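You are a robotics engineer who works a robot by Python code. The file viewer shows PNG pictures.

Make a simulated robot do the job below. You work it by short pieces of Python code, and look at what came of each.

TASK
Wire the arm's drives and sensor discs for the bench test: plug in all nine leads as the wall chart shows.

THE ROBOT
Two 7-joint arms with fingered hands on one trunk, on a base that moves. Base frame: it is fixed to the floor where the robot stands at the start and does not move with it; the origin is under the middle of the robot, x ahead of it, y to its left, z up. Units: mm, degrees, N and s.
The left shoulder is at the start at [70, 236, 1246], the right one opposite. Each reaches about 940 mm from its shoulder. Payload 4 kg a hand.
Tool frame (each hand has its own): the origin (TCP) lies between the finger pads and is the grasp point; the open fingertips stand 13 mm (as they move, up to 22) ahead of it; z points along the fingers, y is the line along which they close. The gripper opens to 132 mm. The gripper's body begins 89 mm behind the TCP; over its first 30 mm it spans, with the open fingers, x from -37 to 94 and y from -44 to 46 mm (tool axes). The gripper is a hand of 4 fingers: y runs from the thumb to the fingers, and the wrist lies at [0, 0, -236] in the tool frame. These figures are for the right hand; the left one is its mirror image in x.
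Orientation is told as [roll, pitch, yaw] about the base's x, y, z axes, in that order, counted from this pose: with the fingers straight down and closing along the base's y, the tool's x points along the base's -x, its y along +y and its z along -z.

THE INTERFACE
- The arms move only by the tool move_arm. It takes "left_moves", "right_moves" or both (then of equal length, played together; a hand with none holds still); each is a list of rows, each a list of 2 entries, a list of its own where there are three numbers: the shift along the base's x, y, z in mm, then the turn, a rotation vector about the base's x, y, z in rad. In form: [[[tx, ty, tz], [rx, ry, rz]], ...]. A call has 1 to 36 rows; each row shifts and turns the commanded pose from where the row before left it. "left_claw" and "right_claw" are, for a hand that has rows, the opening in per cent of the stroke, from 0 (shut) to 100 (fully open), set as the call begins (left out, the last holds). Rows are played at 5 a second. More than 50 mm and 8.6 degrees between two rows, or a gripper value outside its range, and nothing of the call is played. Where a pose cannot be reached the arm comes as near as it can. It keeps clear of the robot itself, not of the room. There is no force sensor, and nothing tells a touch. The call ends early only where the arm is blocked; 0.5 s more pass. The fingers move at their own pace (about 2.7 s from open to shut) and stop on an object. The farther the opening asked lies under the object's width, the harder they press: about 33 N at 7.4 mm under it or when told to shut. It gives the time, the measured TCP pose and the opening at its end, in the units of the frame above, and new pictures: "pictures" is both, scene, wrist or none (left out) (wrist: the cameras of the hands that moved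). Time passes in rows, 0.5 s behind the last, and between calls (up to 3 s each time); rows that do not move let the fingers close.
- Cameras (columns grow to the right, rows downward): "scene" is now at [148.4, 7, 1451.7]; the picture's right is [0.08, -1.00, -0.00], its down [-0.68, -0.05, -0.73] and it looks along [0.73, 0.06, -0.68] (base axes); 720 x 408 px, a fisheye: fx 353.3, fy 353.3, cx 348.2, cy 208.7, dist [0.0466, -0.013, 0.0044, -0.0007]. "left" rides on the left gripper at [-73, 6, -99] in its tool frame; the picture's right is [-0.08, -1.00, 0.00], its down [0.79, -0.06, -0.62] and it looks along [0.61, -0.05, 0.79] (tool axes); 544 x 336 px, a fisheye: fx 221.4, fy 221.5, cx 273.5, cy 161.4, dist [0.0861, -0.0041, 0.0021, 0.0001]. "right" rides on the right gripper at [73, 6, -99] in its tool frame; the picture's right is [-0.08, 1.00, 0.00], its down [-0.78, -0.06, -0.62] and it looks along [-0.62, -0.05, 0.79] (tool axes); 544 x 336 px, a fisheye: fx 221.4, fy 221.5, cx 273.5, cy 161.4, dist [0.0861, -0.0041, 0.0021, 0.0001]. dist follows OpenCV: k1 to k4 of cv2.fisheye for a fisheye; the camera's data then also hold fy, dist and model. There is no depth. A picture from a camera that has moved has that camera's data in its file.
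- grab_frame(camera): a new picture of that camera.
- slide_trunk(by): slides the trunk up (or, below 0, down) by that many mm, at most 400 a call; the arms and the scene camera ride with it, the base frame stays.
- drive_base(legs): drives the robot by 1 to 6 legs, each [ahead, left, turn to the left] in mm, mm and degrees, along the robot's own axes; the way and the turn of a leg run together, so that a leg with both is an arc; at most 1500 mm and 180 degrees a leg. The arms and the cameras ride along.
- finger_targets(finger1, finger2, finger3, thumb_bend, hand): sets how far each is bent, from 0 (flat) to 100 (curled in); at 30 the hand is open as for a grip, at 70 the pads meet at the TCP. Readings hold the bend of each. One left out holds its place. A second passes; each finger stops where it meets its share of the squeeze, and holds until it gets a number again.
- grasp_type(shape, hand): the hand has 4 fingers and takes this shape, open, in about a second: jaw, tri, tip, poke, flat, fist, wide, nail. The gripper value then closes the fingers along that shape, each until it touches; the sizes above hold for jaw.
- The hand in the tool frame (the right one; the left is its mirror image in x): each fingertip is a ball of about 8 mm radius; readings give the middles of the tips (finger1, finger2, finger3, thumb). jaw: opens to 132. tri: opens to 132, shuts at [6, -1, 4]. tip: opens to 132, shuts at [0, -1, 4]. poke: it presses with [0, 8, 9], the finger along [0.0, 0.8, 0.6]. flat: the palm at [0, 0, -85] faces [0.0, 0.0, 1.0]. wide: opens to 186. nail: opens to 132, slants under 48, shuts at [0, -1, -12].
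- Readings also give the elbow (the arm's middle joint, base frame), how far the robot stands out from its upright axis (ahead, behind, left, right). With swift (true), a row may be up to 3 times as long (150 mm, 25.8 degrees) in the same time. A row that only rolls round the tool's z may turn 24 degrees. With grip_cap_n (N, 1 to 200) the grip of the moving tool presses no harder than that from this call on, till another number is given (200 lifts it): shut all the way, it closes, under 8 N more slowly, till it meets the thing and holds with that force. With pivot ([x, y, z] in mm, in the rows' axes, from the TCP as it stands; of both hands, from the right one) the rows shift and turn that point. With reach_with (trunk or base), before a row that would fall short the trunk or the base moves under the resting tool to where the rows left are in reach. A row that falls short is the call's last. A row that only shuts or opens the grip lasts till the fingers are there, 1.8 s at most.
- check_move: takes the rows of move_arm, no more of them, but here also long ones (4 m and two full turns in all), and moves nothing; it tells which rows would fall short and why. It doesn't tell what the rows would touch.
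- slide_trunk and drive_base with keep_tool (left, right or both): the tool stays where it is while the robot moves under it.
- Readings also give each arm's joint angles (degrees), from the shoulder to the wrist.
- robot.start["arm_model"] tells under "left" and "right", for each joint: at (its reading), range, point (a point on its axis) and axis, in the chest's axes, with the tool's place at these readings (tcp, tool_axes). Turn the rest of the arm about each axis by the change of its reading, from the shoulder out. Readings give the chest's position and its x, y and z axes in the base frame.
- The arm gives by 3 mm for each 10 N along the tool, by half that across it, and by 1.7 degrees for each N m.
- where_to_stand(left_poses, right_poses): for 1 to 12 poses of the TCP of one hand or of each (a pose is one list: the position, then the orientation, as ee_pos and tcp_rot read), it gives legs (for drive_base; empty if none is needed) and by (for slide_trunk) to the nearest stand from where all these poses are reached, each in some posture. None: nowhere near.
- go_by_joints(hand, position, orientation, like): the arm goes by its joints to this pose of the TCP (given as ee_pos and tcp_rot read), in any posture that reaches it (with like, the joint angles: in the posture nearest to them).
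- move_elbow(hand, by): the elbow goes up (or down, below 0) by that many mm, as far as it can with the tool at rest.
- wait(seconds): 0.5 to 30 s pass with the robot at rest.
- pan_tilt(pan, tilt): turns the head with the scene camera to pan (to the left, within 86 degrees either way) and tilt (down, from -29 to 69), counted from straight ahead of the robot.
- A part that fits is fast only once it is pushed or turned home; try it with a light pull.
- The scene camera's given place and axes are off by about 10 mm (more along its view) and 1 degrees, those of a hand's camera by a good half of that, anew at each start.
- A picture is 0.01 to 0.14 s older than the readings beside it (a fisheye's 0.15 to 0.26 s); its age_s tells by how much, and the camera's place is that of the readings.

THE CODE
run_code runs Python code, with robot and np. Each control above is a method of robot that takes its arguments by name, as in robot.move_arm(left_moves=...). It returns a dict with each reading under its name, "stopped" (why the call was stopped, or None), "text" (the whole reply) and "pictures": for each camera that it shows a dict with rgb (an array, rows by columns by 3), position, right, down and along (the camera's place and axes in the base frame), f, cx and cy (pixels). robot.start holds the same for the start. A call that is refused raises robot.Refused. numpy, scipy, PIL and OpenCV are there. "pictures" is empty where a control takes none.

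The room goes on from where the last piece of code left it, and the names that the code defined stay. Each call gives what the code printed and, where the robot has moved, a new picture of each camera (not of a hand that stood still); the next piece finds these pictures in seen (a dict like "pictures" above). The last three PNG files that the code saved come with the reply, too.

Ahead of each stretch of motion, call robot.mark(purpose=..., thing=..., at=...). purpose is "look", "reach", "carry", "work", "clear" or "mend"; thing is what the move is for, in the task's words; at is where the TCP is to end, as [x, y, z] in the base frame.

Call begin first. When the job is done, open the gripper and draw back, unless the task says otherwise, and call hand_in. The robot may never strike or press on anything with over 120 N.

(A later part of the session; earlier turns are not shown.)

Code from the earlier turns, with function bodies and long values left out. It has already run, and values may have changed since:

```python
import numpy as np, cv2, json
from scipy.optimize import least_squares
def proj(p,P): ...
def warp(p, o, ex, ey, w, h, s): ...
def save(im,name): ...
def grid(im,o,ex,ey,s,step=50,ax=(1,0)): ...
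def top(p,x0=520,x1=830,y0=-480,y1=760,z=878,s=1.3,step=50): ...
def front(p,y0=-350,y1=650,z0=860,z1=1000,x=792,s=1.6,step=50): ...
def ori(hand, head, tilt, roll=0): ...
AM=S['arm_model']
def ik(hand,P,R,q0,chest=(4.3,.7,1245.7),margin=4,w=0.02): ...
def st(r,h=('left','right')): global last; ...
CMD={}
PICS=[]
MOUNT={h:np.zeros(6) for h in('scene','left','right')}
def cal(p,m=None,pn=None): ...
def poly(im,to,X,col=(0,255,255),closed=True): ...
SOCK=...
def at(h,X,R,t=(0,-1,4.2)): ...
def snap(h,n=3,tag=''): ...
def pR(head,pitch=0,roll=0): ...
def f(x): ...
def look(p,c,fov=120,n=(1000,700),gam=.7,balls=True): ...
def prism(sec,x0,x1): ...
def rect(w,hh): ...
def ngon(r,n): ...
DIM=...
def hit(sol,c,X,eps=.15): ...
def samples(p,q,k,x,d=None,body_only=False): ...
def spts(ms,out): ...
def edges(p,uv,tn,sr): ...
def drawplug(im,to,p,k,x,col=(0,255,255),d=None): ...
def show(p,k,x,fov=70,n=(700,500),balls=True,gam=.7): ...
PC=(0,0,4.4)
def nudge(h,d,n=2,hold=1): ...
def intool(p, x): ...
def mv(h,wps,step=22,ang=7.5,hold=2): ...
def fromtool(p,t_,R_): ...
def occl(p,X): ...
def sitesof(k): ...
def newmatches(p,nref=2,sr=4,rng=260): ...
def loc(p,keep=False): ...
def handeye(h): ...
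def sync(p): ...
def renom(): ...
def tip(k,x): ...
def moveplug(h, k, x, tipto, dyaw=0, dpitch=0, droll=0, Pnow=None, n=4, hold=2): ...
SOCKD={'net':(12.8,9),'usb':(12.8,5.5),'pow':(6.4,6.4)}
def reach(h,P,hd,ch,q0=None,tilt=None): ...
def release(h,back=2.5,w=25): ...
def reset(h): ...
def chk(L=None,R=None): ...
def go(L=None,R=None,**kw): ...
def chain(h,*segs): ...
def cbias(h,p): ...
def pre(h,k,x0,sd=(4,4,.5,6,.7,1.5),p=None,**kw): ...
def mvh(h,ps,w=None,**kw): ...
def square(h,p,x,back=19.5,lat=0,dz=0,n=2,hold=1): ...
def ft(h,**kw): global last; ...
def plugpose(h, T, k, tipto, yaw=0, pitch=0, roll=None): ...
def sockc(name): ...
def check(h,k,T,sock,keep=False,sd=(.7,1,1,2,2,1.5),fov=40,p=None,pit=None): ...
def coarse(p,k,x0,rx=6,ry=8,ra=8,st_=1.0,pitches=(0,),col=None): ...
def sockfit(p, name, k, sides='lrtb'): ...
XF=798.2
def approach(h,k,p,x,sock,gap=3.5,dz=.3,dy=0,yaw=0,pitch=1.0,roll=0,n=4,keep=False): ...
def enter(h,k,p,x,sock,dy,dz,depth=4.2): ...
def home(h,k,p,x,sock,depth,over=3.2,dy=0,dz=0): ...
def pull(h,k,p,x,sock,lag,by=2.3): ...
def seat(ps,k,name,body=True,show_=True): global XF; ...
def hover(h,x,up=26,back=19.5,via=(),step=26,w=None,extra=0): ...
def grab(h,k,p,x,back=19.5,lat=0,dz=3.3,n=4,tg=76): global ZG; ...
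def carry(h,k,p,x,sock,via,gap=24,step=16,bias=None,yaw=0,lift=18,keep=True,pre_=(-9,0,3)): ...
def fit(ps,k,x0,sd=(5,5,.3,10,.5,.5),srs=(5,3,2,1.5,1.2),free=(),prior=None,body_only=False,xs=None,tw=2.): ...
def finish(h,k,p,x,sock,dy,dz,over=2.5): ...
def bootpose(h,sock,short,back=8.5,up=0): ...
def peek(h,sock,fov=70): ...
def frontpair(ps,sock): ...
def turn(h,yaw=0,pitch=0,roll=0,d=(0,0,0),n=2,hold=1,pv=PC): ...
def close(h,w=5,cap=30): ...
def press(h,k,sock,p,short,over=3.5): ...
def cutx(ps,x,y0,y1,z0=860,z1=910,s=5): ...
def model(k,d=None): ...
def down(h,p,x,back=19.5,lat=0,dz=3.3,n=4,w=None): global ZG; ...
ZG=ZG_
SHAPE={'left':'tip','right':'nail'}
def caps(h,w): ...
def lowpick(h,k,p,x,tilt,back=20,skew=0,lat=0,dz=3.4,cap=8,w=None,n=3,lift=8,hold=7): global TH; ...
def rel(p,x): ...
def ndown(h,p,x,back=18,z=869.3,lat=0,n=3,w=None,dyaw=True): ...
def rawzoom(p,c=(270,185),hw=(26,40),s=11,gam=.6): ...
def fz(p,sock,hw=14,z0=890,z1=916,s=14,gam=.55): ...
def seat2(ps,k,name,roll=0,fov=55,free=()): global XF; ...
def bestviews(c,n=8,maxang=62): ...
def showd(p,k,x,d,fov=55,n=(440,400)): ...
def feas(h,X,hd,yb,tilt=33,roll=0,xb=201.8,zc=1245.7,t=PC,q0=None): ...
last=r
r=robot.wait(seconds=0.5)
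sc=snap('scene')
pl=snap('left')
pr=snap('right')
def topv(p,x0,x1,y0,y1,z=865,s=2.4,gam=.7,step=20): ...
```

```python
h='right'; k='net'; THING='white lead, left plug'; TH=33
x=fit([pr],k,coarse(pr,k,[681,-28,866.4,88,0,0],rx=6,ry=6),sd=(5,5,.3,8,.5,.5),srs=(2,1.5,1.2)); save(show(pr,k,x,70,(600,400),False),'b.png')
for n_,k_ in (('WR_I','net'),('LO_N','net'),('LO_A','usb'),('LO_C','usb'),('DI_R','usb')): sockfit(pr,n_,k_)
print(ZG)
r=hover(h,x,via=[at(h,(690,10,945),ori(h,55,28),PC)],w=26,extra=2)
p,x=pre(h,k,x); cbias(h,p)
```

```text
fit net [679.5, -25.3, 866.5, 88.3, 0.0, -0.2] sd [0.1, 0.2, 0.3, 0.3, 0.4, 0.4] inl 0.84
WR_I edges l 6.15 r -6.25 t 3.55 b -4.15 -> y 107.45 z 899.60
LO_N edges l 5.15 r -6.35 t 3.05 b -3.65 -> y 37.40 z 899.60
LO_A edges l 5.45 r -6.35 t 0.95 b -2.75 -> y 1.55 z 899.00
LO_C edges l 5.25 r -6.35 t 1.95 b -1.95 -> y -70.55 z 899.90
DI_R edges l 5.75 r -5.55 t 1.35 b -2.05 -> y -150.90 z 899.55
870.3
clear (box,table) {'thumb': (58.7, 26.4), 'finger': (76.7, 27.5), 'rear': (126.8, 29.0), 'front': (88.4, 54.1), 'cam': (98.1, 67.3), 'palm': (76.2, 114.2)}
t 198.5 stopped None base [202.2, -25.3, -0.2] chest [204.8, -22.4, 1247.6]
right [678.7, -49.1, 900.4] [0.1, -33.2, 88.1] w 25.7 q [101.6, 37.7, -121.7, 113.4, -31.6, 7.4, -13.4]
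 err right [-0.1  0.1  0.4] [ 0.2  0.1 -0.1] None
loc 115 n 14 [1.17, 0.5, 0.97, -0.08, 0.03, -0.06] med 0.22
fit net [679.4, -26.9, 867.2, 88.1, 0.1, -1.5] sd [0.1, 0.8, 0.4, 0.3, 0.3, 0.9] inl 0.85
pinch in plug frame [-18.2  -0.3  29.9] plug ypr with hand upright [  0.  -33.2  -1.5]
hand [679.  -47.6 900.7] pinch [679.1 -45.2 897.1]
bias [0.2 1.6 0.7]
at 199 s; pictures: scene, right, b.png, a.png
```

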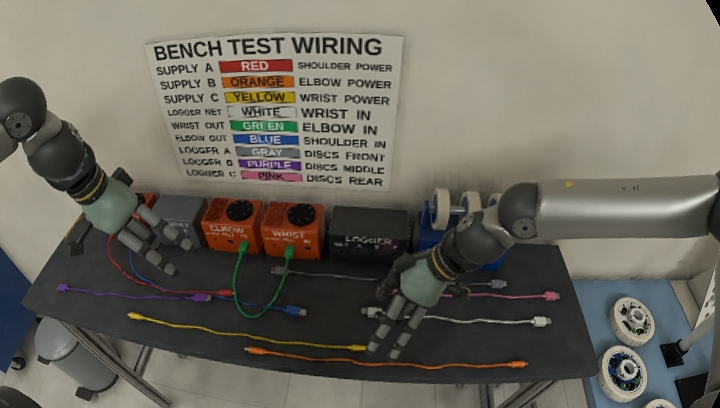

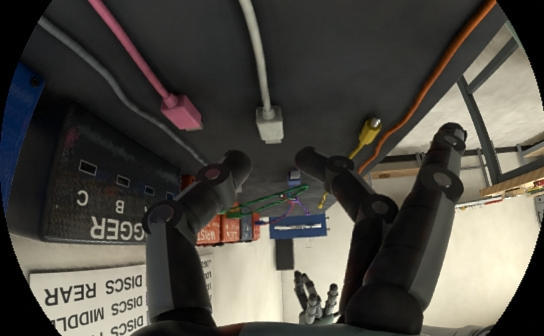

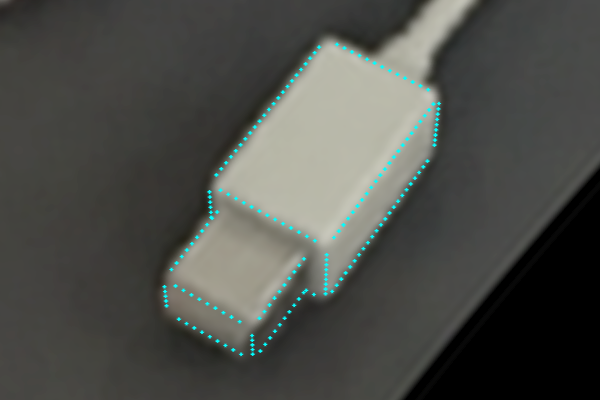

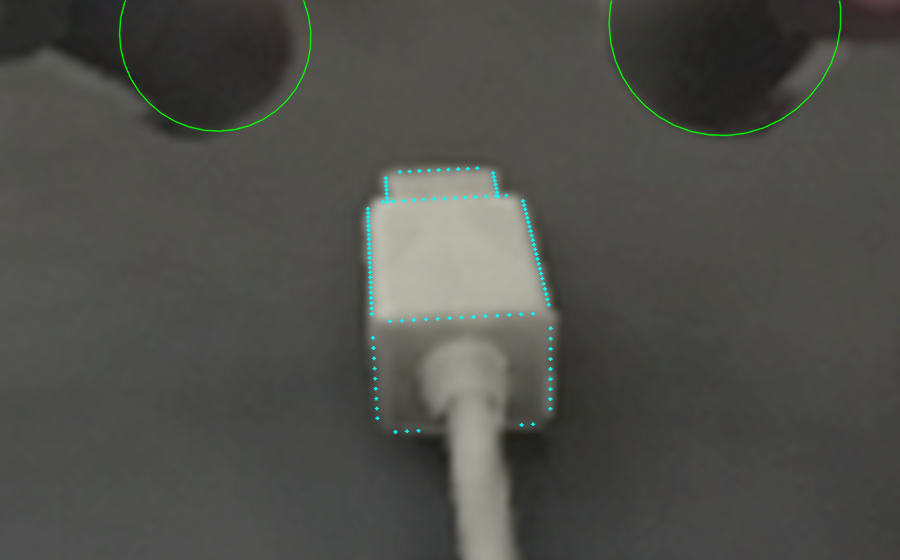

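```python
def pick(h,k,p,x,back=20,dz=3.3,lat=0,w=5,cap=30):
    down(h,p,x,back,lat,dz,n=4); close(h,w,cap)
    p,x=pre(h,k,x,rx=3,ry=3,ra=4); return p,x
p,x=pick(h,k,p,x)
```

```text
square [ -0.3  -1.7 -26.6] [-0.3 -0.   0. ]
w 14.7 [6.0, 68.0, 13.0, 66.0]
[[22.9, 101.0, -11.2], [0.0, 11.2, 3.0], [-22.8, 101.0, -10.9], [-0.7, -13.6, 1.7]] [1.0, 68.0, 1.0, 66.0]
loc 116 n 13 [-0.12, 0.16, 0.05, -0.01, -0.05, 0.01] med 0.26
fit net [677.8, -29.4, 867.2, 86.5, -0.8, -1.6] sd [0.3, 1.1, 0.3, 0.7, 0.4, 1.0] inl 0.69
pinch in plug frame [-17.9  -0.8   3.1] plug ypr with hand upright [ -1.7 -33.5  -2.6]
hand [677.5 -49.7 874.2] pinch [677.6 -47.3 870.5]
at 202 s; pictures: scene, right, a.png
```

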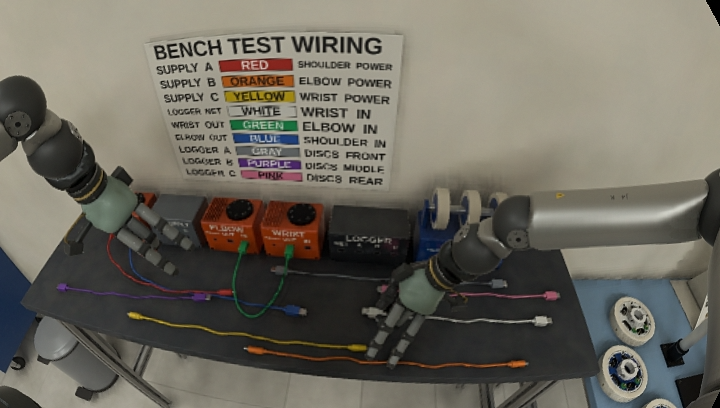

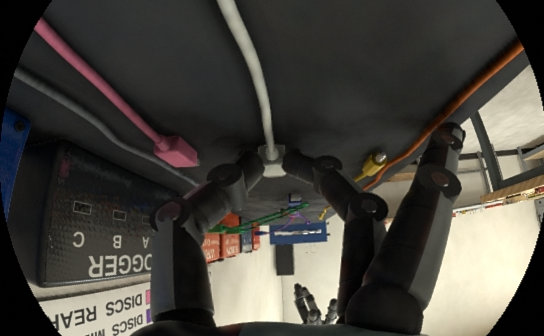

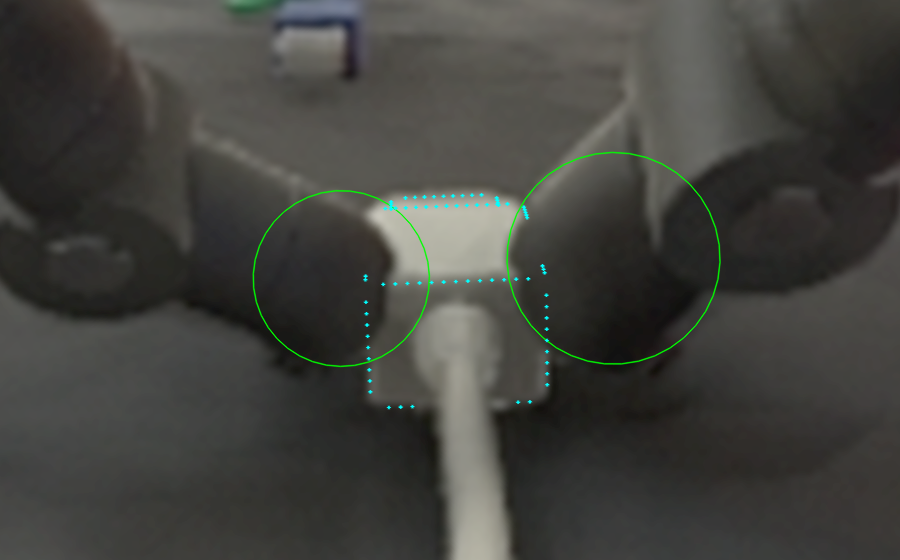

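```python
ids=[q['id'] for q in PICS if q['hand']=='right' and q['id'] in (13,14,21,25,58,60,62,64)]
print([(q['id'],q['hand'],np.round(q['P']).tolist(),np.round(q['tips'][[1,3],1]).tolist()) for q in PICS[10:80] if q['hand']!='scene'])
save(np.hstack([rawzoom(q,c=(272,160),hw=(26,26),s=6) for q in (PICS[14],PICS[21],PICS[25],p)]),'a.png')
```

```text
Traceback (most recent call last):
  File "code119", line 2, in <module>
    print([(q['id'],q['hand'],np.round(q['P']).tolist(),np.round(q['tips'][[1,3],1]).tolist()) for q in PICS[10:80] if q['hand']!='scene'])
                                       ~^^^^^
KeyError: 'P'
at 202 s; pictures: none, as the robot has not moved
```

```python
print([(q['id'],q['hand'][0],np.round(q['P']).astype(int).tolist(),np.round(q['tips'][[1,3],1]).astype(int).tolist()) for q in PICS[10:80] if 'P' in q])
save(np.hstack([rawzoom(q,c=(272,160),hw=(26,26),s=6) for q in (PICS[14],PICS[21],PICS[25],p)]),'a.png')
```

```text
[(12, 'l', [761, 261, 876], [26, -26]), (13, 'l', [738, 271, 875], [26, -26]), (14, 'l', [735, 270, 875], [26, -27]), (15, 'l', [737, 281, 876], [18, -19]), (16, 'l', [738, 281, 874], [18, -20]), (17, 'l', [741, 284, 876], [14, -14]), (18, 'l', [735, 144, 907], [13, -15]), (20, 'l', [745, 142, 909], [13, -15]), (21, 'l', [761, 144, 908], [13, -15]), (22, 'l', [768, 143, 909], [12, -15]), (23, 'l', [768, 143, 909], [12, -15]), (24, 'l', [776, 143, 908], [12, -15]), (25, 'l', [777, 143, 909], [12, -15]), (26, 'l', [777, 144, 908], [12, -15]), (28, 'r', [634, 240, 1121], [73, -75]), (30, 'l', [660, 609, 1019], [21, -22]), (31, 'r', [634, 240, 1121], [73, -75]), (33, 'l', [660, 609, 1019], [21, -22]), (34, 'r', [713, 395, 919], [21, -23]), (35, 'r', [728, 404, 877], [20, -21]), (36, 'r', [731, 403, 877], [20, -21]), (37, 'r',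 [739, 400, 876], [20, -21]), (38, 'r', [735, 395, 876], [15, -14]), (39, 'r', [739, 240, 910], [15, -13]), (40, 'r', [760, 238, 908], [15, -13]), (41, 'r', [767, 240, 909], [15, -13]), (42, 'r', [771, 240, 909], [15, -13]), (43, 'r', [778, 240, 910], [15, -13]), (44, 'r', [778, 240, 910], [15, -13]), (45, 'r', [777, 240, 910], [15, -13]), (46, 'r', [730, 270, 970], [21, -22]), (47, 'r', [720, 519, 901], [21, -22]), (48, 'r', [723, 521, 876], [14, -15]), (49, 'r', [738, 520, 908], [13, -15]), (50, 'r', [759, 520, 909], [13, -15]), (51, 'r', [765, 521, 910], [13, -15]), (52, 'r', [774, 522, 910], [12, -15]), (53, 'r', [773, 522, 909], [12, -15]), (54, 'r', [728, 477, 972], [20, -22]), (55, 'r', [758, 520, 905], [20, -22]), (56, 'r', [758, 519, 904], [13, -6]), (57, 'r', [759, 520, 903], [13, -6]), (58, 'r', [758, 521, 903], [18, -20]), (59, 'r', [775, 523, 903], [18, -20]), (60, 'r', [774, 519, 904], [17, -10]), (61, 'r', [774, 521, 904], [16, -11]), (62, 'r', [774, 520, 904], [16, -11]), (63, 'r', [774, 517, 904], [16, -11]), (64, 'r', [778, 518, 903], [16, -11]), (65, 'r', [778, 518, 903], [16, -11]), (66, 'r', [770, 244, 928], [22, -23]), (67, 'r', [772, 242, 904], [22, -23]), (68, 'r', [772, 242, 903], [13, -13]), (69, 'r', [775, 242, 903], [13, -13]), (70, 'r', [775, 242, 903], [13, -13]), (72, 'r', [701, 251, 909], [20, -22]), (73, 'r', [704, 255, 875], [18, -18]), (74, 'r', [707, 300, 891], [11, -11]), (75, 'r', [718, 292, 883], [11, -12]), (76, 'r', [715, 279, 876], [17, -18]), (77, 'r', [715, 279, 876], [7, -13]), (78, 'r', [714, 279, 886], [5, -11]), (79, 'r', [715, 280, 895], [18, -20])]
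at 202 s; pictures: a.png
```

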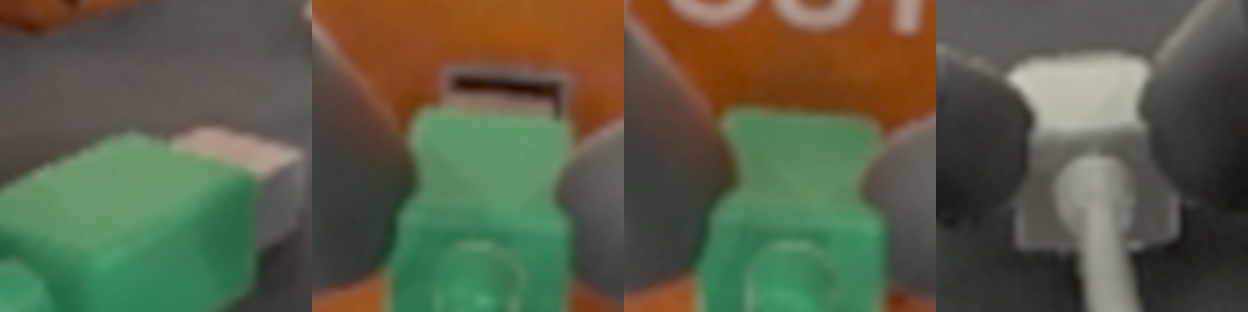

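```python
save(np.hstack([rawzoom(q,c=(272,160),hw=(24,26),s=7) for q in (PICS[38],PICS[48],PICS[68],p)]),'a.png')
for i in (38,48,68): print(i,PICS[i]['tips'][[1,3]].tolist(),PICS[i]['P'])
print(p['tips'][[1,3]])
```

```text
38 [[1.1, 15.0, 4.4], [0.1, -14.3, 2.4]] [735.3 395.4 875.9]
48 [[0.3, 13.6, 3.1], [0.1, -15.2, 3.9]] [723.1 520.6 875.8]
68 [[0.1, 13.1, 4.9], [-0.1, -13.4, 2.7]] [772.2 241.8 903.3]
[[  0.   11.2   3. ]
 [ -0.7 -13.6   1.7]]
at 202 s; pictures: a.png
```

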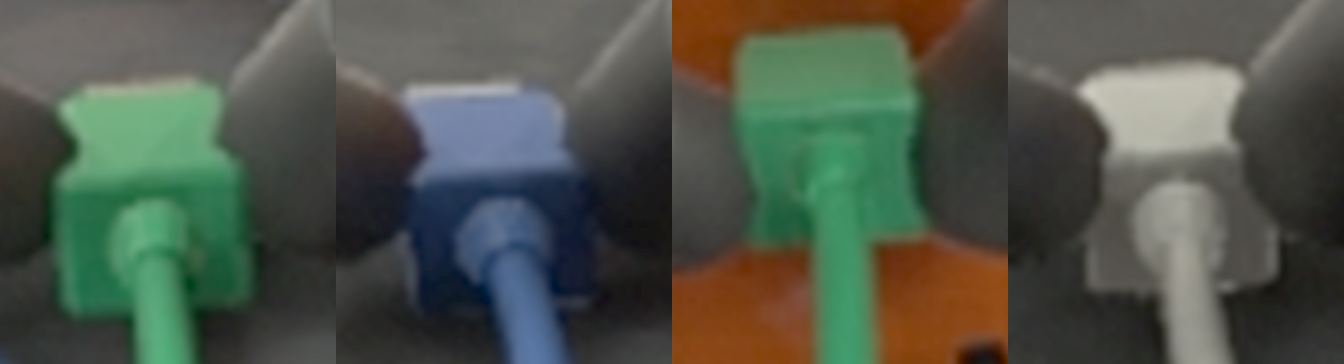

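```python
for y0 in (-24,-27,-30):
    xx=x.copy(); xx[1]=y0; xx[2]=866.5+(-(y0+27))*0.28*0+0
    xf=fit([p],k,coarse(p,k,xx,rx=0,ry=2,ra=4),sd=(3,1.5,1.5,6,1,2),srs=(2,1.5,1.2,1)); rel(p,xf)
xx=np.array([677.9,-25.5,866.5,87,0,-1]); xf=fit([p],k,xx,sd=(3,2,.5,6,1,2),srs=(2,1.5,1.2,1)); rel(p,xf)
save(np.hstack([show(p,k,x,45,(600,520),False),show(p,k,xf,45,(600,520),False)]),'a.png')
```

```text
fit net [678.1, -24.3, 865.8, 88.0, -1.1, -2.2] sd [0.3, 1.4, 0.4, 0.8, 0.3, 1.3] inl 0.78
pinch in plug frame [-23.1  -0.3   4.3] plug ypr with hand upright [  0.1 -33.8  -2.1]
fit net [676.5, -28.5, 866.9, 89.9, -1.5, -1.7] sd [0.2, 1.1, 0.4, 0.6, 0.3, 1.2] inl 0.72
pinch in plug frame [-19.   -1.1   3. ] plug ypr with hand upright [  2.3 -34.2  -0.4]
fit net [679.0, -30.6, 867.6, 83.5, -1.4, -1.5] sd [0.2, 1.0, 0.3, 0.6, 0.3, 1.1] inl 0.86
pinch in plug frame [-16.9  -0.5   2.5] plug ypr with hand upright [ -5.4 -34.   -4.4]
fit net [678.0, -27.1, 866.5, 86.3, -0.9, -2.2] sd [0.3, 1.1, 0.4, 0.8, 0.4, 1.2] inl 0.62
pinch in plug frame [-20.3  -0.9   3.7] plug ypr with hand upright [ -2.  -33.5  -3.3]
at 202 s; pictures: a.png
```

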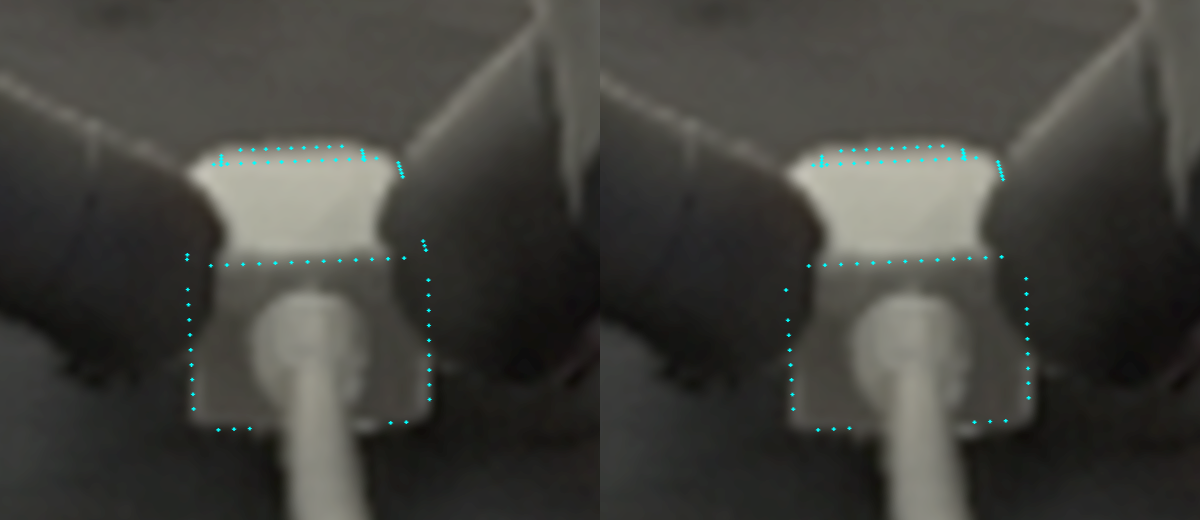

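```python
x=np.array([678.1,-24.9,866.0,88,-1,-2.]); rel(p,x); sock='WR_I'; SOCK['LO_N']=37.6; SOCK['LO_A']=1.6; SOCK['LO_B']=-34.4; SOCK['LO_C']=-70.4
p,x=carry(h,k,p,x,sock,via=[((685,5,922),68),((700,65,928),35),((718,100,922),8)])
```

```text
pinch in plug frame [-22.5  -0.3   4.1] plug ypr with hand upright [  0.  -33.6  -2. ]
clear (box,table) {'thumb': (49.0, 6.6), 'finger': (50.3, 7.7), 'rear': (79.1, 9.3), 'front': (41.0, 34.2), 'cam': (98.9, 48.1), 'palm': (77.9, 94.7)}
21 rows
t 206.7 stopped None base [202.2, -25.3, -0.2] chest [203.7, -20.5, 1244.9]
right [737.8, 106.8, 906.3] [1.1, -33.5, -0.7] w 104.8 q [100.6, -13.5, -112.8, 90.3, -72.1, -22.8, 105.2]
 err right [ 0.8  1.3 -0.6] [-0.1  0.1 -0.1] None
loc 117 n 30 [0.66, -0.81, -1.41, -0.02, -0.01, -0.04] med 0.15
fit net [761.4, 106.8, 898.9, -1.7, -4.6, 0.5] sd [0.7, 0.4, 0.2, 2.4, 0.7, 1.2] inl 0.94
pinch in plug frame [-22.7  -1.4   1.6] plug ypr with hand upright [ -1.9 -38.1  -1.4]
hand [736.5 106.  906. ] tip off socket [-24.8  -1.   -2. ] yaw,pitch,roll [-1.7 -4.6  0.5]  | unrefitted [-24.8  -1.2  -1.8]
at 207 s; pictures: scene, right, a.png
```

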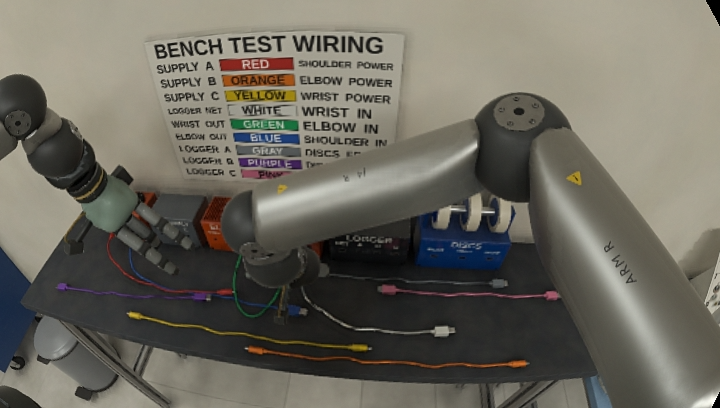

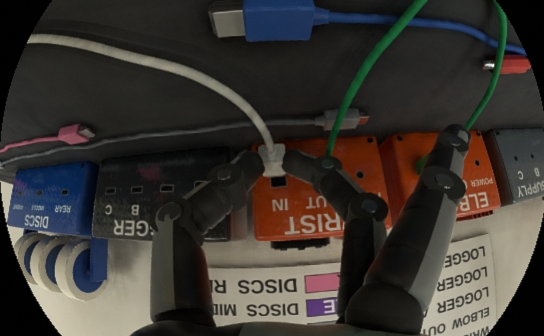

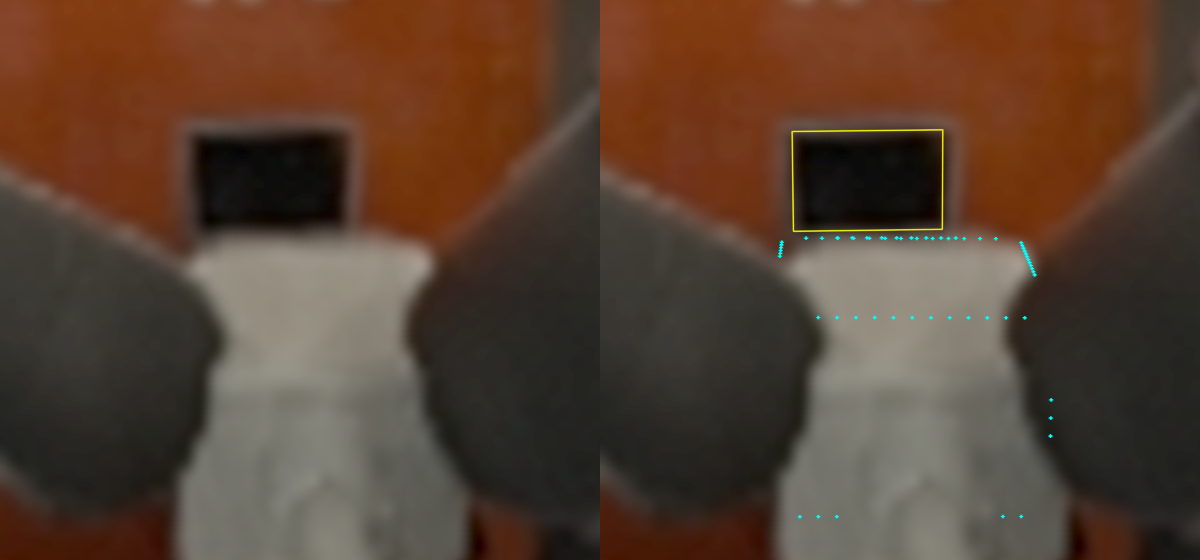

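```python
Tprev=intool(PICS[116],np.array([678.1,-24.9,866.0,88,-1,-2.]))
x0=fromtool(p,*Tprev)
xf=fit([p],k,x0,sd=(.7,1,1,2,3,1.5),srs=(1.5,1.2,1)); rel(p,xf); print(tip(k,xf)-sockc(sock))
save(np.hstack([rawzoom(q,c=(272,160),hw=(24,26),s=9,gam=.8) for q in (PICS[116],p,PICS[49])]),'a.png')
save(np.hstack([show(p,k,x0,45,(600,560),False),show(p,k,xf,45,(600,560),False)]),'b.png')
```

```text
fit net [761.5, 106.7, 898.8, -1.6, -4.2, 0.0] sd [0.7, 0.3, 0.2, 1.5, 0.7, 1.0] inl 0.92
pinch in plug frame [-22.8  -1.2   1.8] plug ypr with hand upright [ -1.8 -37.7  -1.9]
[-24.7  -1.2  -2. ]
at 207 s; pictures: a.png, b.png
```

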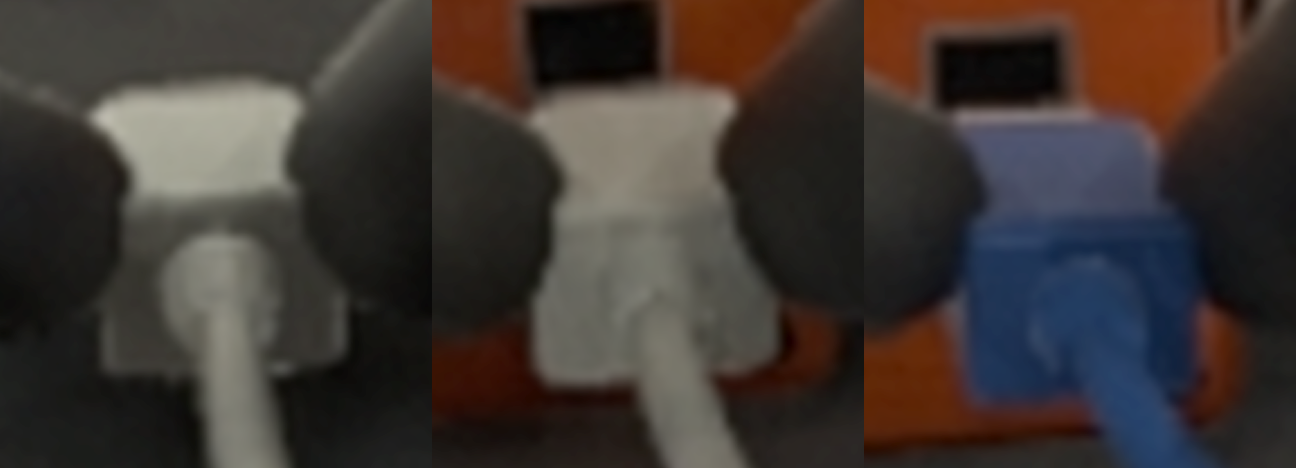

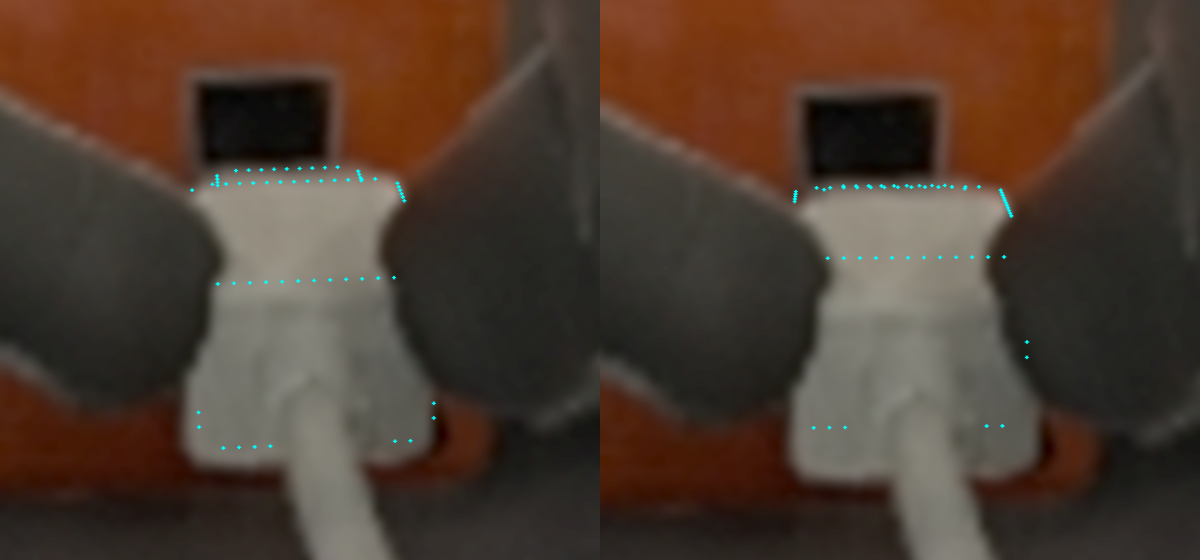

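```python
def rz2uv(X,Y,c=(272,160),hw=(24,26),s=9): 
    W=2*hw[0]*s; H=2*hw[1]*s
    return np.array([c[0]+((W-1-X)-hw[0]*s)/s,c[1]+((H-1-Y)-hw[1]*s)/s])
def edgesof(k):
    d=DIM[k]; L,W,H,tl,tw,th=d['L'],d['W']/2,d['H']/2,d['tl'],d['tw']/2,d['th']/2
    return {'rt':((-L,-W,H),(-L,W,H)),'rb':((-L,-W,-H),(-L,W,-H)),'rl':((-L,W,-H),(-L,W,H)),'rr':((-L,-W,-H),(-L,-W,H)),'ft':((0,-W,H),(0,W,H)),'tt':((tl,-tw,th),(tl,tw,th)),
            'tl':((-L,W,H),(0,W,H)),'tr':((-L,-W,H),(0,-W,H)),'pl':((0,tw,th),(tl,tw,th)),'pr':((0,-tw,th),(tl,-tw,th))}
def mfit(p,k,x0,pts,sd=(1,1.5,1.5,3,4,2)):
    q=cal(p); E=edgesof(k); x0=np.array(x0[:6],float)
    def f(x):
        R=pR(*x[3:6]); r=[]
        for n,uv in pts:
            a,b=proj(q,np.array(E[n],float)@R.T+x[:3]); t=(b-a)/np.linalg.norm(b-a); e=uv-a; r.append((t[0]*e[1]-t[1]*e[0])/.3)
        return np.r_[r,(x-x0)/np.array(sd)]
    s=least_squares(f,x0); print('mfit',s.x.round(1),'res',(f(s.x)[:len(pts)]*.3).round(1)); return s.x
o=432
pts=[(n,rz2uv(X-o,Y)) for n,X,Y in (('rt',575,221),('rt',700,216),('rb',570,387),('rb',750,378),('rl',535,345),('rr',779,335),('tt',590,88),('tt',680,85),('tl',531,112),('tr',735,102))]
x=mfit(p,k,x0,pts); rel(p,x); print(tip(k,x)-sockc(sock))
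save(show(p,k,x,45,(700,600),False),'a.png')
```

```text
mfit [759.7 106.2 898.1  -1.4   2.    1.1] res [ 0.3  0.1 -0.2 -0.3 -0.4  0.5  0.1 -0.   0.  -0.1]
pinch in plug frame [-20.6  -0.7   4.9] plug ypr with hand upright [ -1.3 -31.5  -0.5]
[-26.5  -1.6  -1.4]
at 207 s; pictures: a.png
```

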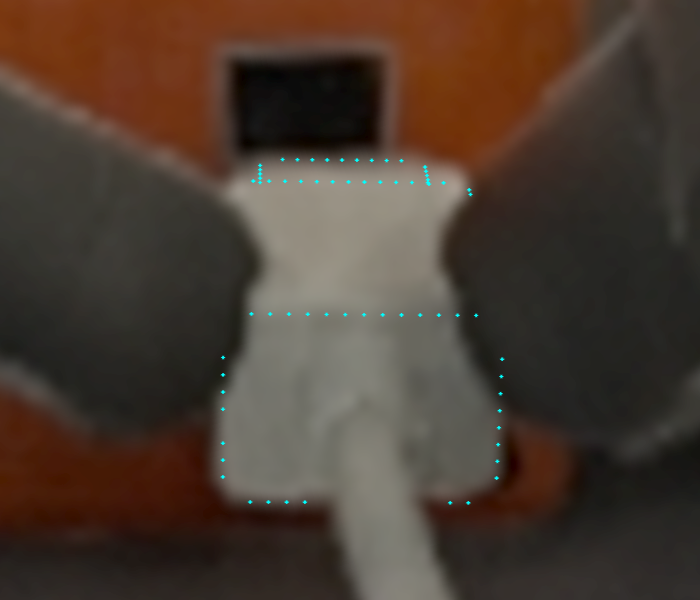

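```python
def check0(h,k,T,sock,keep=False,fov=40):
    p=snap(h); loc(p,keep); sync(p); x=fromtool(p,*T); Sc=sockc(sock)
    print('hand',p['P'],'tip off socket',tip(k,x)-Sc,'ypr',x[3:6],'tips',p['tips'][[1,3]].tolist())
    a,to,bk=look(p,x[:3]+[0,0,1],fov,(600,600),balls=False); b=a.copy(); drawplug(b,to,p,k,x)
    w,hh=SOCKD[k]; poly(b,to,[Sc+(0,i,j) for i,j in (ngon(w/2,16) if k=='pow' else rect(w,hh))],(255,255,0))
    save(np.hstack([a,b]),'a.png'); return p,x
T=intool(p,x)
ps=moveplug(h,k,x,sockc(sock)+[-4.5,0,.2],dyaw=-x[3],dpitch=1.2-x[4],droll=-.6,Pnow=p['P'],n=4,hold=1)
robot.mark(purpose='work',thing='plug white lead into WRIST IN',at=list(ps[-1][0]+[16,0,0])); mvh(h,ps,quiet=True)
p,x=check0(h,k,T,sock)
```

```text
loc 118 n 47 [0.05, 0.71, -1.12, -0.05, -0.09, -0.03] med 0.13
hand [757.4 106.9 908.4] tip off socket [-5.7  0.2  0.6] ypr [-0.   1.3  0.9] tips [[0.0, 11.2, 3.0], [-0.7, -13.6, 1.7]]
at 208 s; pictures: scene, right, a.png
```

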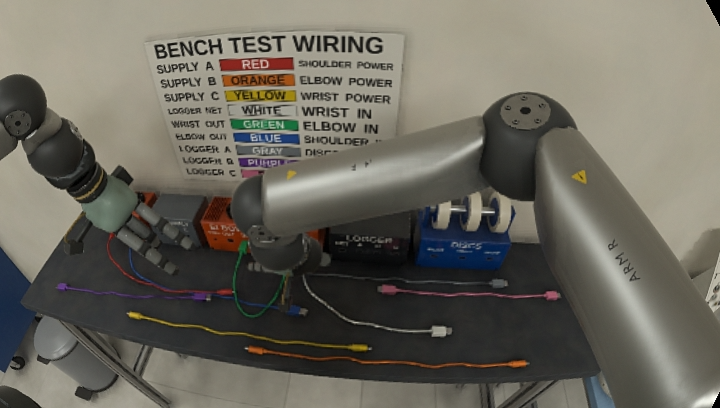

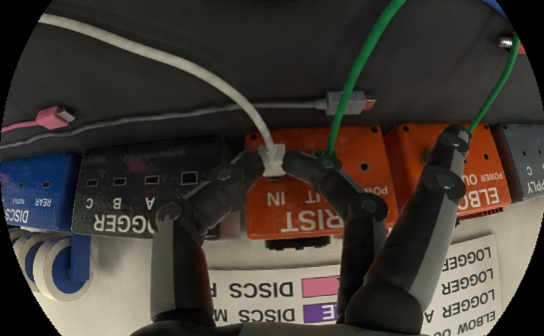

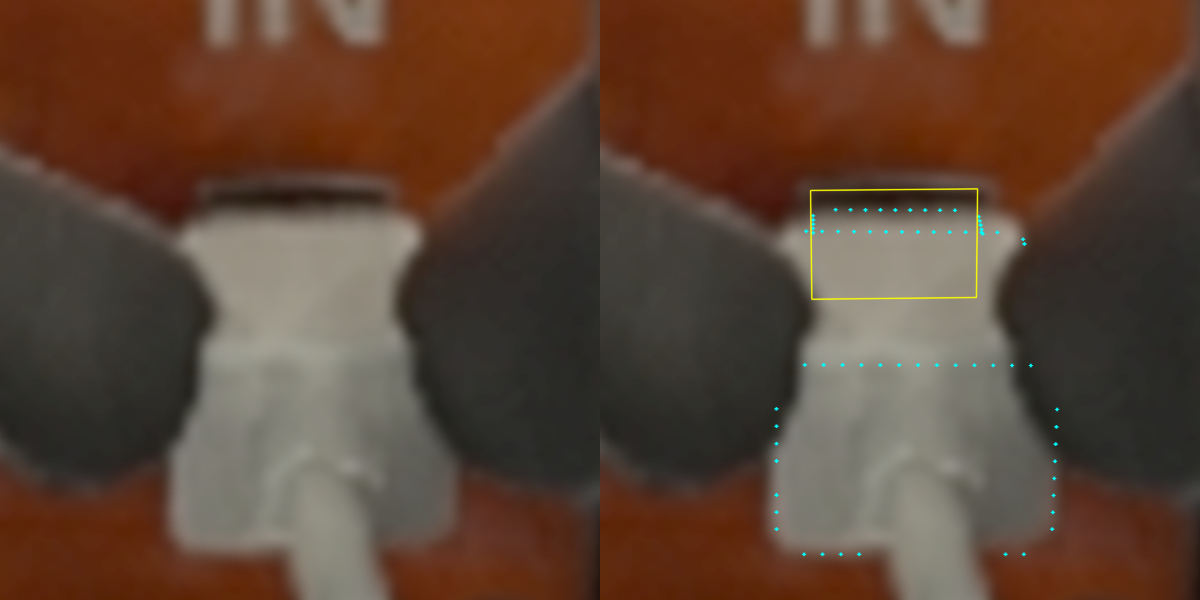

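```python
def push(h,d,dy=0,dz=0,first=None,n=3,hold=1):
    P,R=CMD[h]; c=np.array([0,dy,dz]); ps=[]
    if first is not None: ps=[(P+c+[first,0,0],R)]; a=first
    else: a=0
    ps+=[(P+c+[a+(d-a)*(i+1)/n,0,0],R) for i in range(n)]; ps+=[ps[-1]]*hold
    return mvh(h,ps,quiet=True)
p0=p; c0=CMD[h][0].copy()
push(h,11,-.5,-.3,first=2.5)
p,x=check0(h,k,T,sock); print('adv',p['P']-p0['P'],'cmd',CMD[h][0]-c0)
```

```text
loc 119 n 62 [0.45, -0.1, -1.35, -0.07, -0.16, -0.08] med 0.14
hand [767.3 106.1 908.5] tip off socket [ 4.2 -0.6  0.7] ypr [0.1 1.2 0.9] tips [[0.0, 11.2, 3.0], [-0.7, -13.6, 1.7]]
adv [ 9.9 -0.8  0.1] cmd [11.  -0.5 -0.3]
at 209 s; pictures: scene, right, a.png
```

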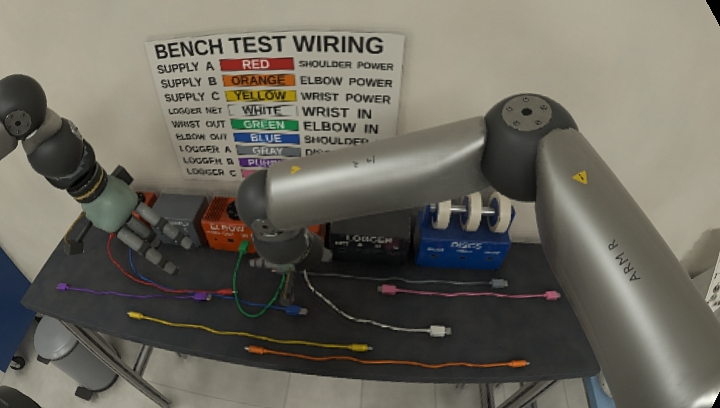

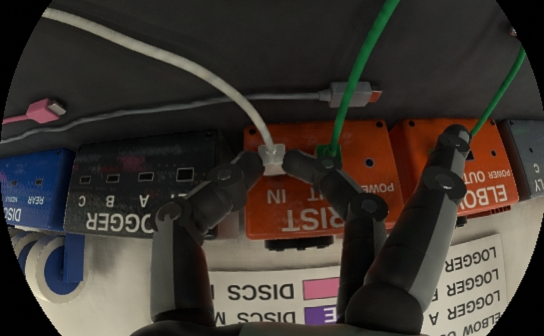

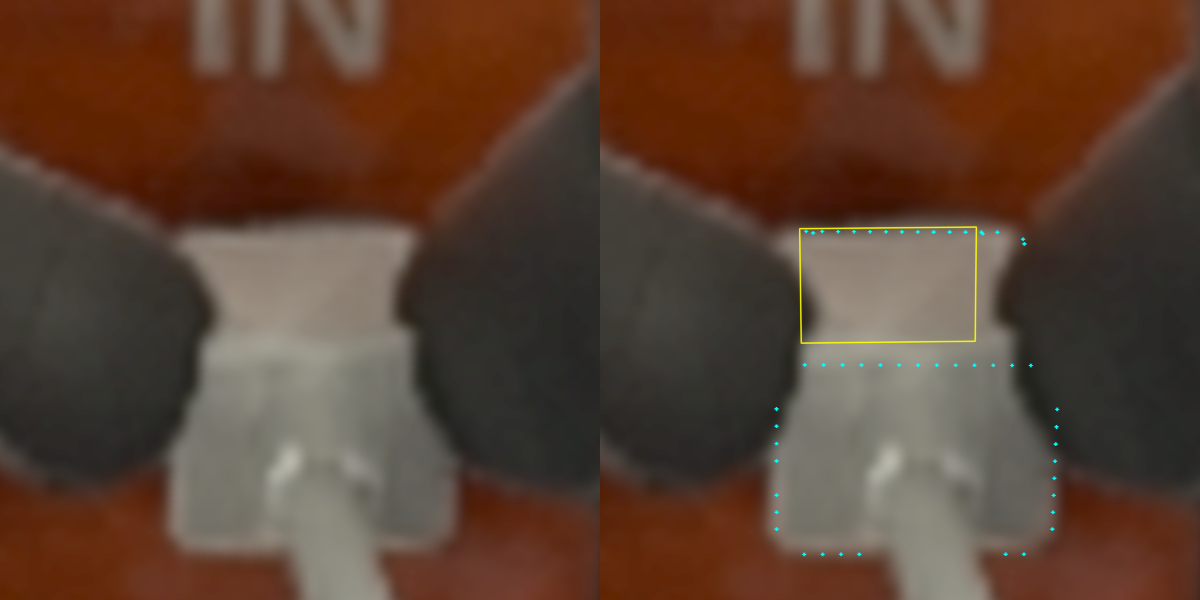

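```python
p1=p
push(h,11,.3,-.2,n=4)
p,x=check0(h,k,T,sock); print('adv',p['P']-p0['P'],'cmd',CMD[h][0]-c0,last['chest position'])
save(np.hstack([fz(q,sock,hw=16,z0=888,z1=914) for q in (p1,p)]),'b.png'); print(cal(p)['position'])
```

```text
loc 120 n 59 [-0.44, -0.01, -1.5, 0.01, -0.15, -0.1] med 0.13
hand [774.7 106.9 908.4] tip off socket [11.6  0.2  0.6] ypr [0.1 1.1 0.9] tips [[0.0, 11.2, 3.0], [-0.7, -13.6, 1.7]]
adv [17.3 -0.1  0.1] cmd [22.  -0.2 -0.5] [202.1, -21.4, 1244.2]
[650.5 112.5 948.8]
at 210 s; pictures: scene, right, a.png, b.png
```

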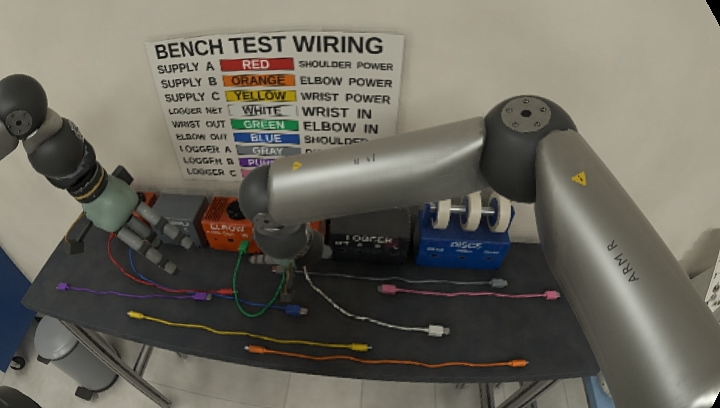

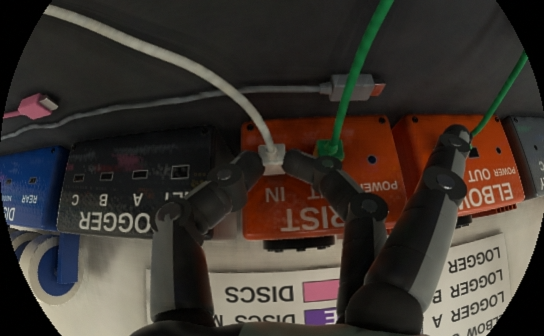

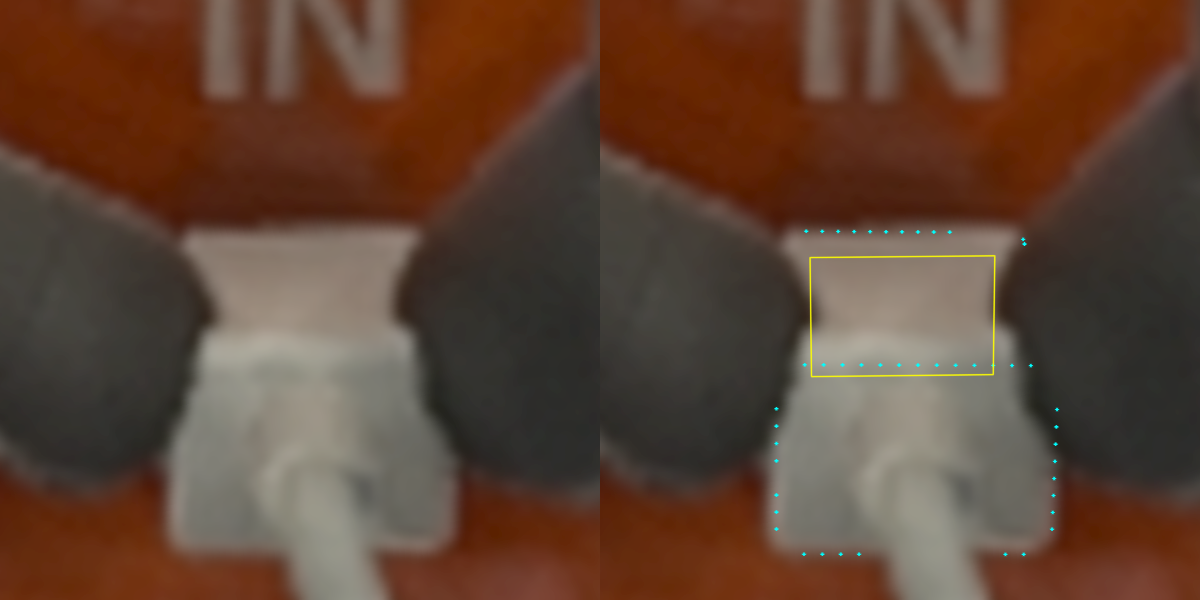

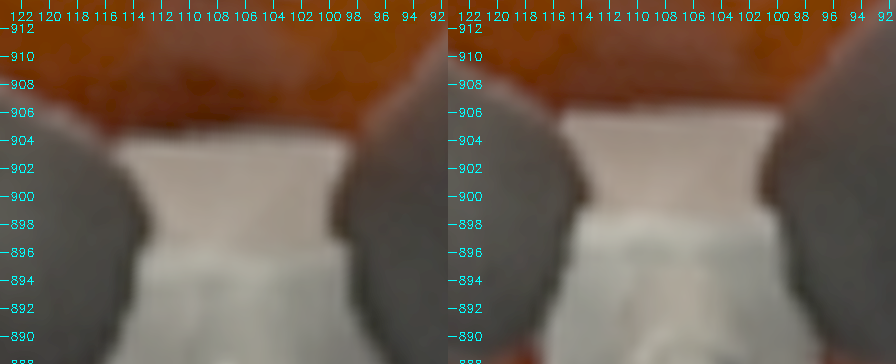

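```python
def proof(h,k,T,sock,p,p0,c0,more=3,by=3.5):
    push(h,more,n=2,hold=0); pa=snap(h); loc(pa); sync(pa); lag=(CMD[h][0]-c0)[0]-(pa['P']-p0['P'])[0]
    print('extra press: advanced %.1f of %.1f, lag %.1f'%(pa['P'][0]-p['P'][0],more,lag))
    mvh(h,nudge(h,(-lag-by,0,0),3,1),quiet=True); pb,xb=check0(h,k,T,sock); print('pull: hand moved %.1f of %.1f'%(pb['P'][0]-pa['P'][0],-lag-by))
    save(np.hstack([fz(q,sock,hw=16,z0=888,z1=914) for q in (p,pa,pb)]),'b.png'); return pa,pb
pa,pb=proof(h,k,T,sock,p,p0,c0)
```

```text
loc 121 n 57 [-0.01, -0.67, -1.95, -0.08, -0.19, 0.0] med 0.12
extra press: advanced 1.2 of 3.0, lag 6.4
loc 122 n 58 [0.48, -0.15, 0.52, 0.03, -0.09, -0.01] med 0.1
hand [775.2 106.2 908.1] tip off socket [12.1 -0.5  0.4] ypr [0.  1.4 1. ] tips [[0.3, 12.6, 4.3], [-0.7, -13.6, 1.7]]
pull: hand moved -0.7 of -9.9
at 212 s; pictures: scene, a.png, b.png
```

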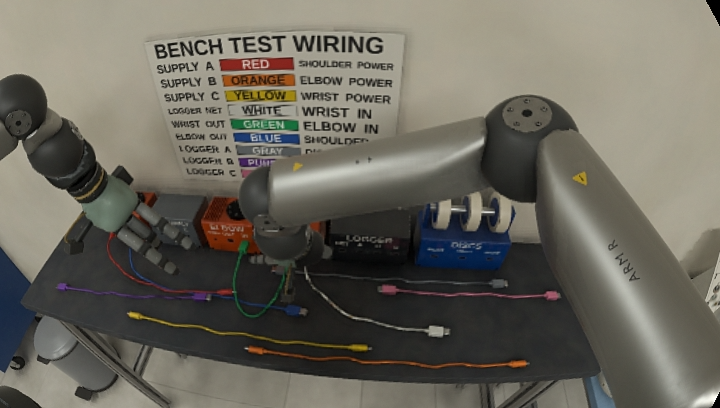

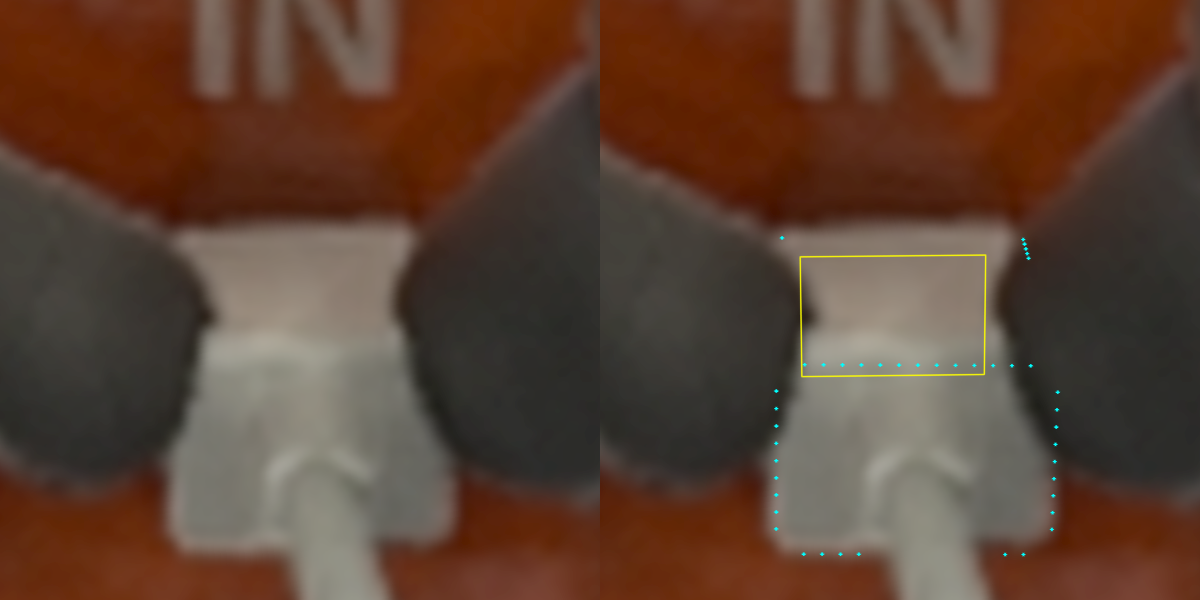

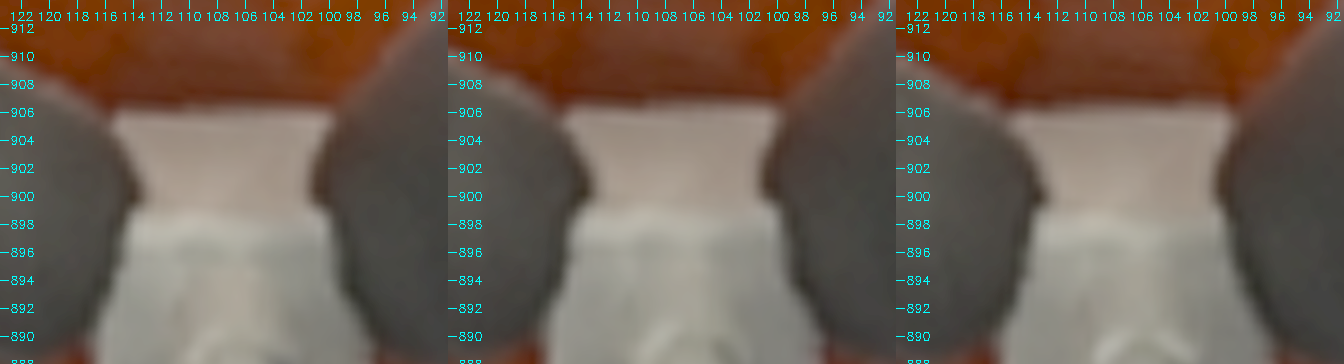

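```python
print([(q['id'],np.round(q['position']).tolist(),np.round(q['along'],2).tolist()) for q in PICS if q['hand']=='scene'])
save(cv2.resize(robot.start['pictures']['scene']['rgb'],None,fx=1.8,fy=1.8,interpolation=cv2.INTER_CUBIC),'a.png')
print({k_:robot.start[k_] for k_ in robot.start if 'ee_pos' in k_ or 'rot' in k_ or 'joint a' in k_})
```

```text
[(1, [349.0, 138.0, 1451.0], [0.73, 0.06, -0.68]), (3, [349.0, 138.0, 1451.0], [0.73, 0.06, -0.68]), (5, [349.0, 138.0, 1451.0], [0.73, 0.06, -0.68]), (7, [349.0, 138.0, 1451.0], [0.73, 0.06, -0.68]), (8, [148.0, 7.0, 1452.0], [0.73, 0.06, -0.68]), (10, [350.0, 138.0, 1452.0], [0.73, 0.06, -0.68]), (19, [350.0, 136.0, 1453.0], [0.73, 0.06, -0.68]), (27, [350.0, 139.0, 1450.0], [0.73, 0.06, -0.68]), (29, [348.0, 467.0, 1450.0], [0.73, 0.05, -0.68]), (32, [348.0, 460.0, 1450.0], [0.73, 0.06, -0.68]), (71, [350.0, 461.0, 1453.0], [0.73, 0.06, -0.68]), (112, [348.0, -14.0, 1452.0], [0.73, 0.06, -0.68])]
{'left_ee_pos': [458.2, 157.5, 1140.8], 'left_tcp_rot': [0.0, 0.0, -0.1], 'left_joint angles': [133.7, 34.1, -107.9, 113.0, -83.7, 35.6, -104.8], 'right_ee_pos': [434.0, -215.9, 1122.3], 'right_tcp_rot': [0.1, 0.1, 0.0], 'right_joint angles': [136.4, 44.1, -111.9, 121.3, -83.7, 33.5, 72.7]}
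at 212 s; pictures: a.png
```

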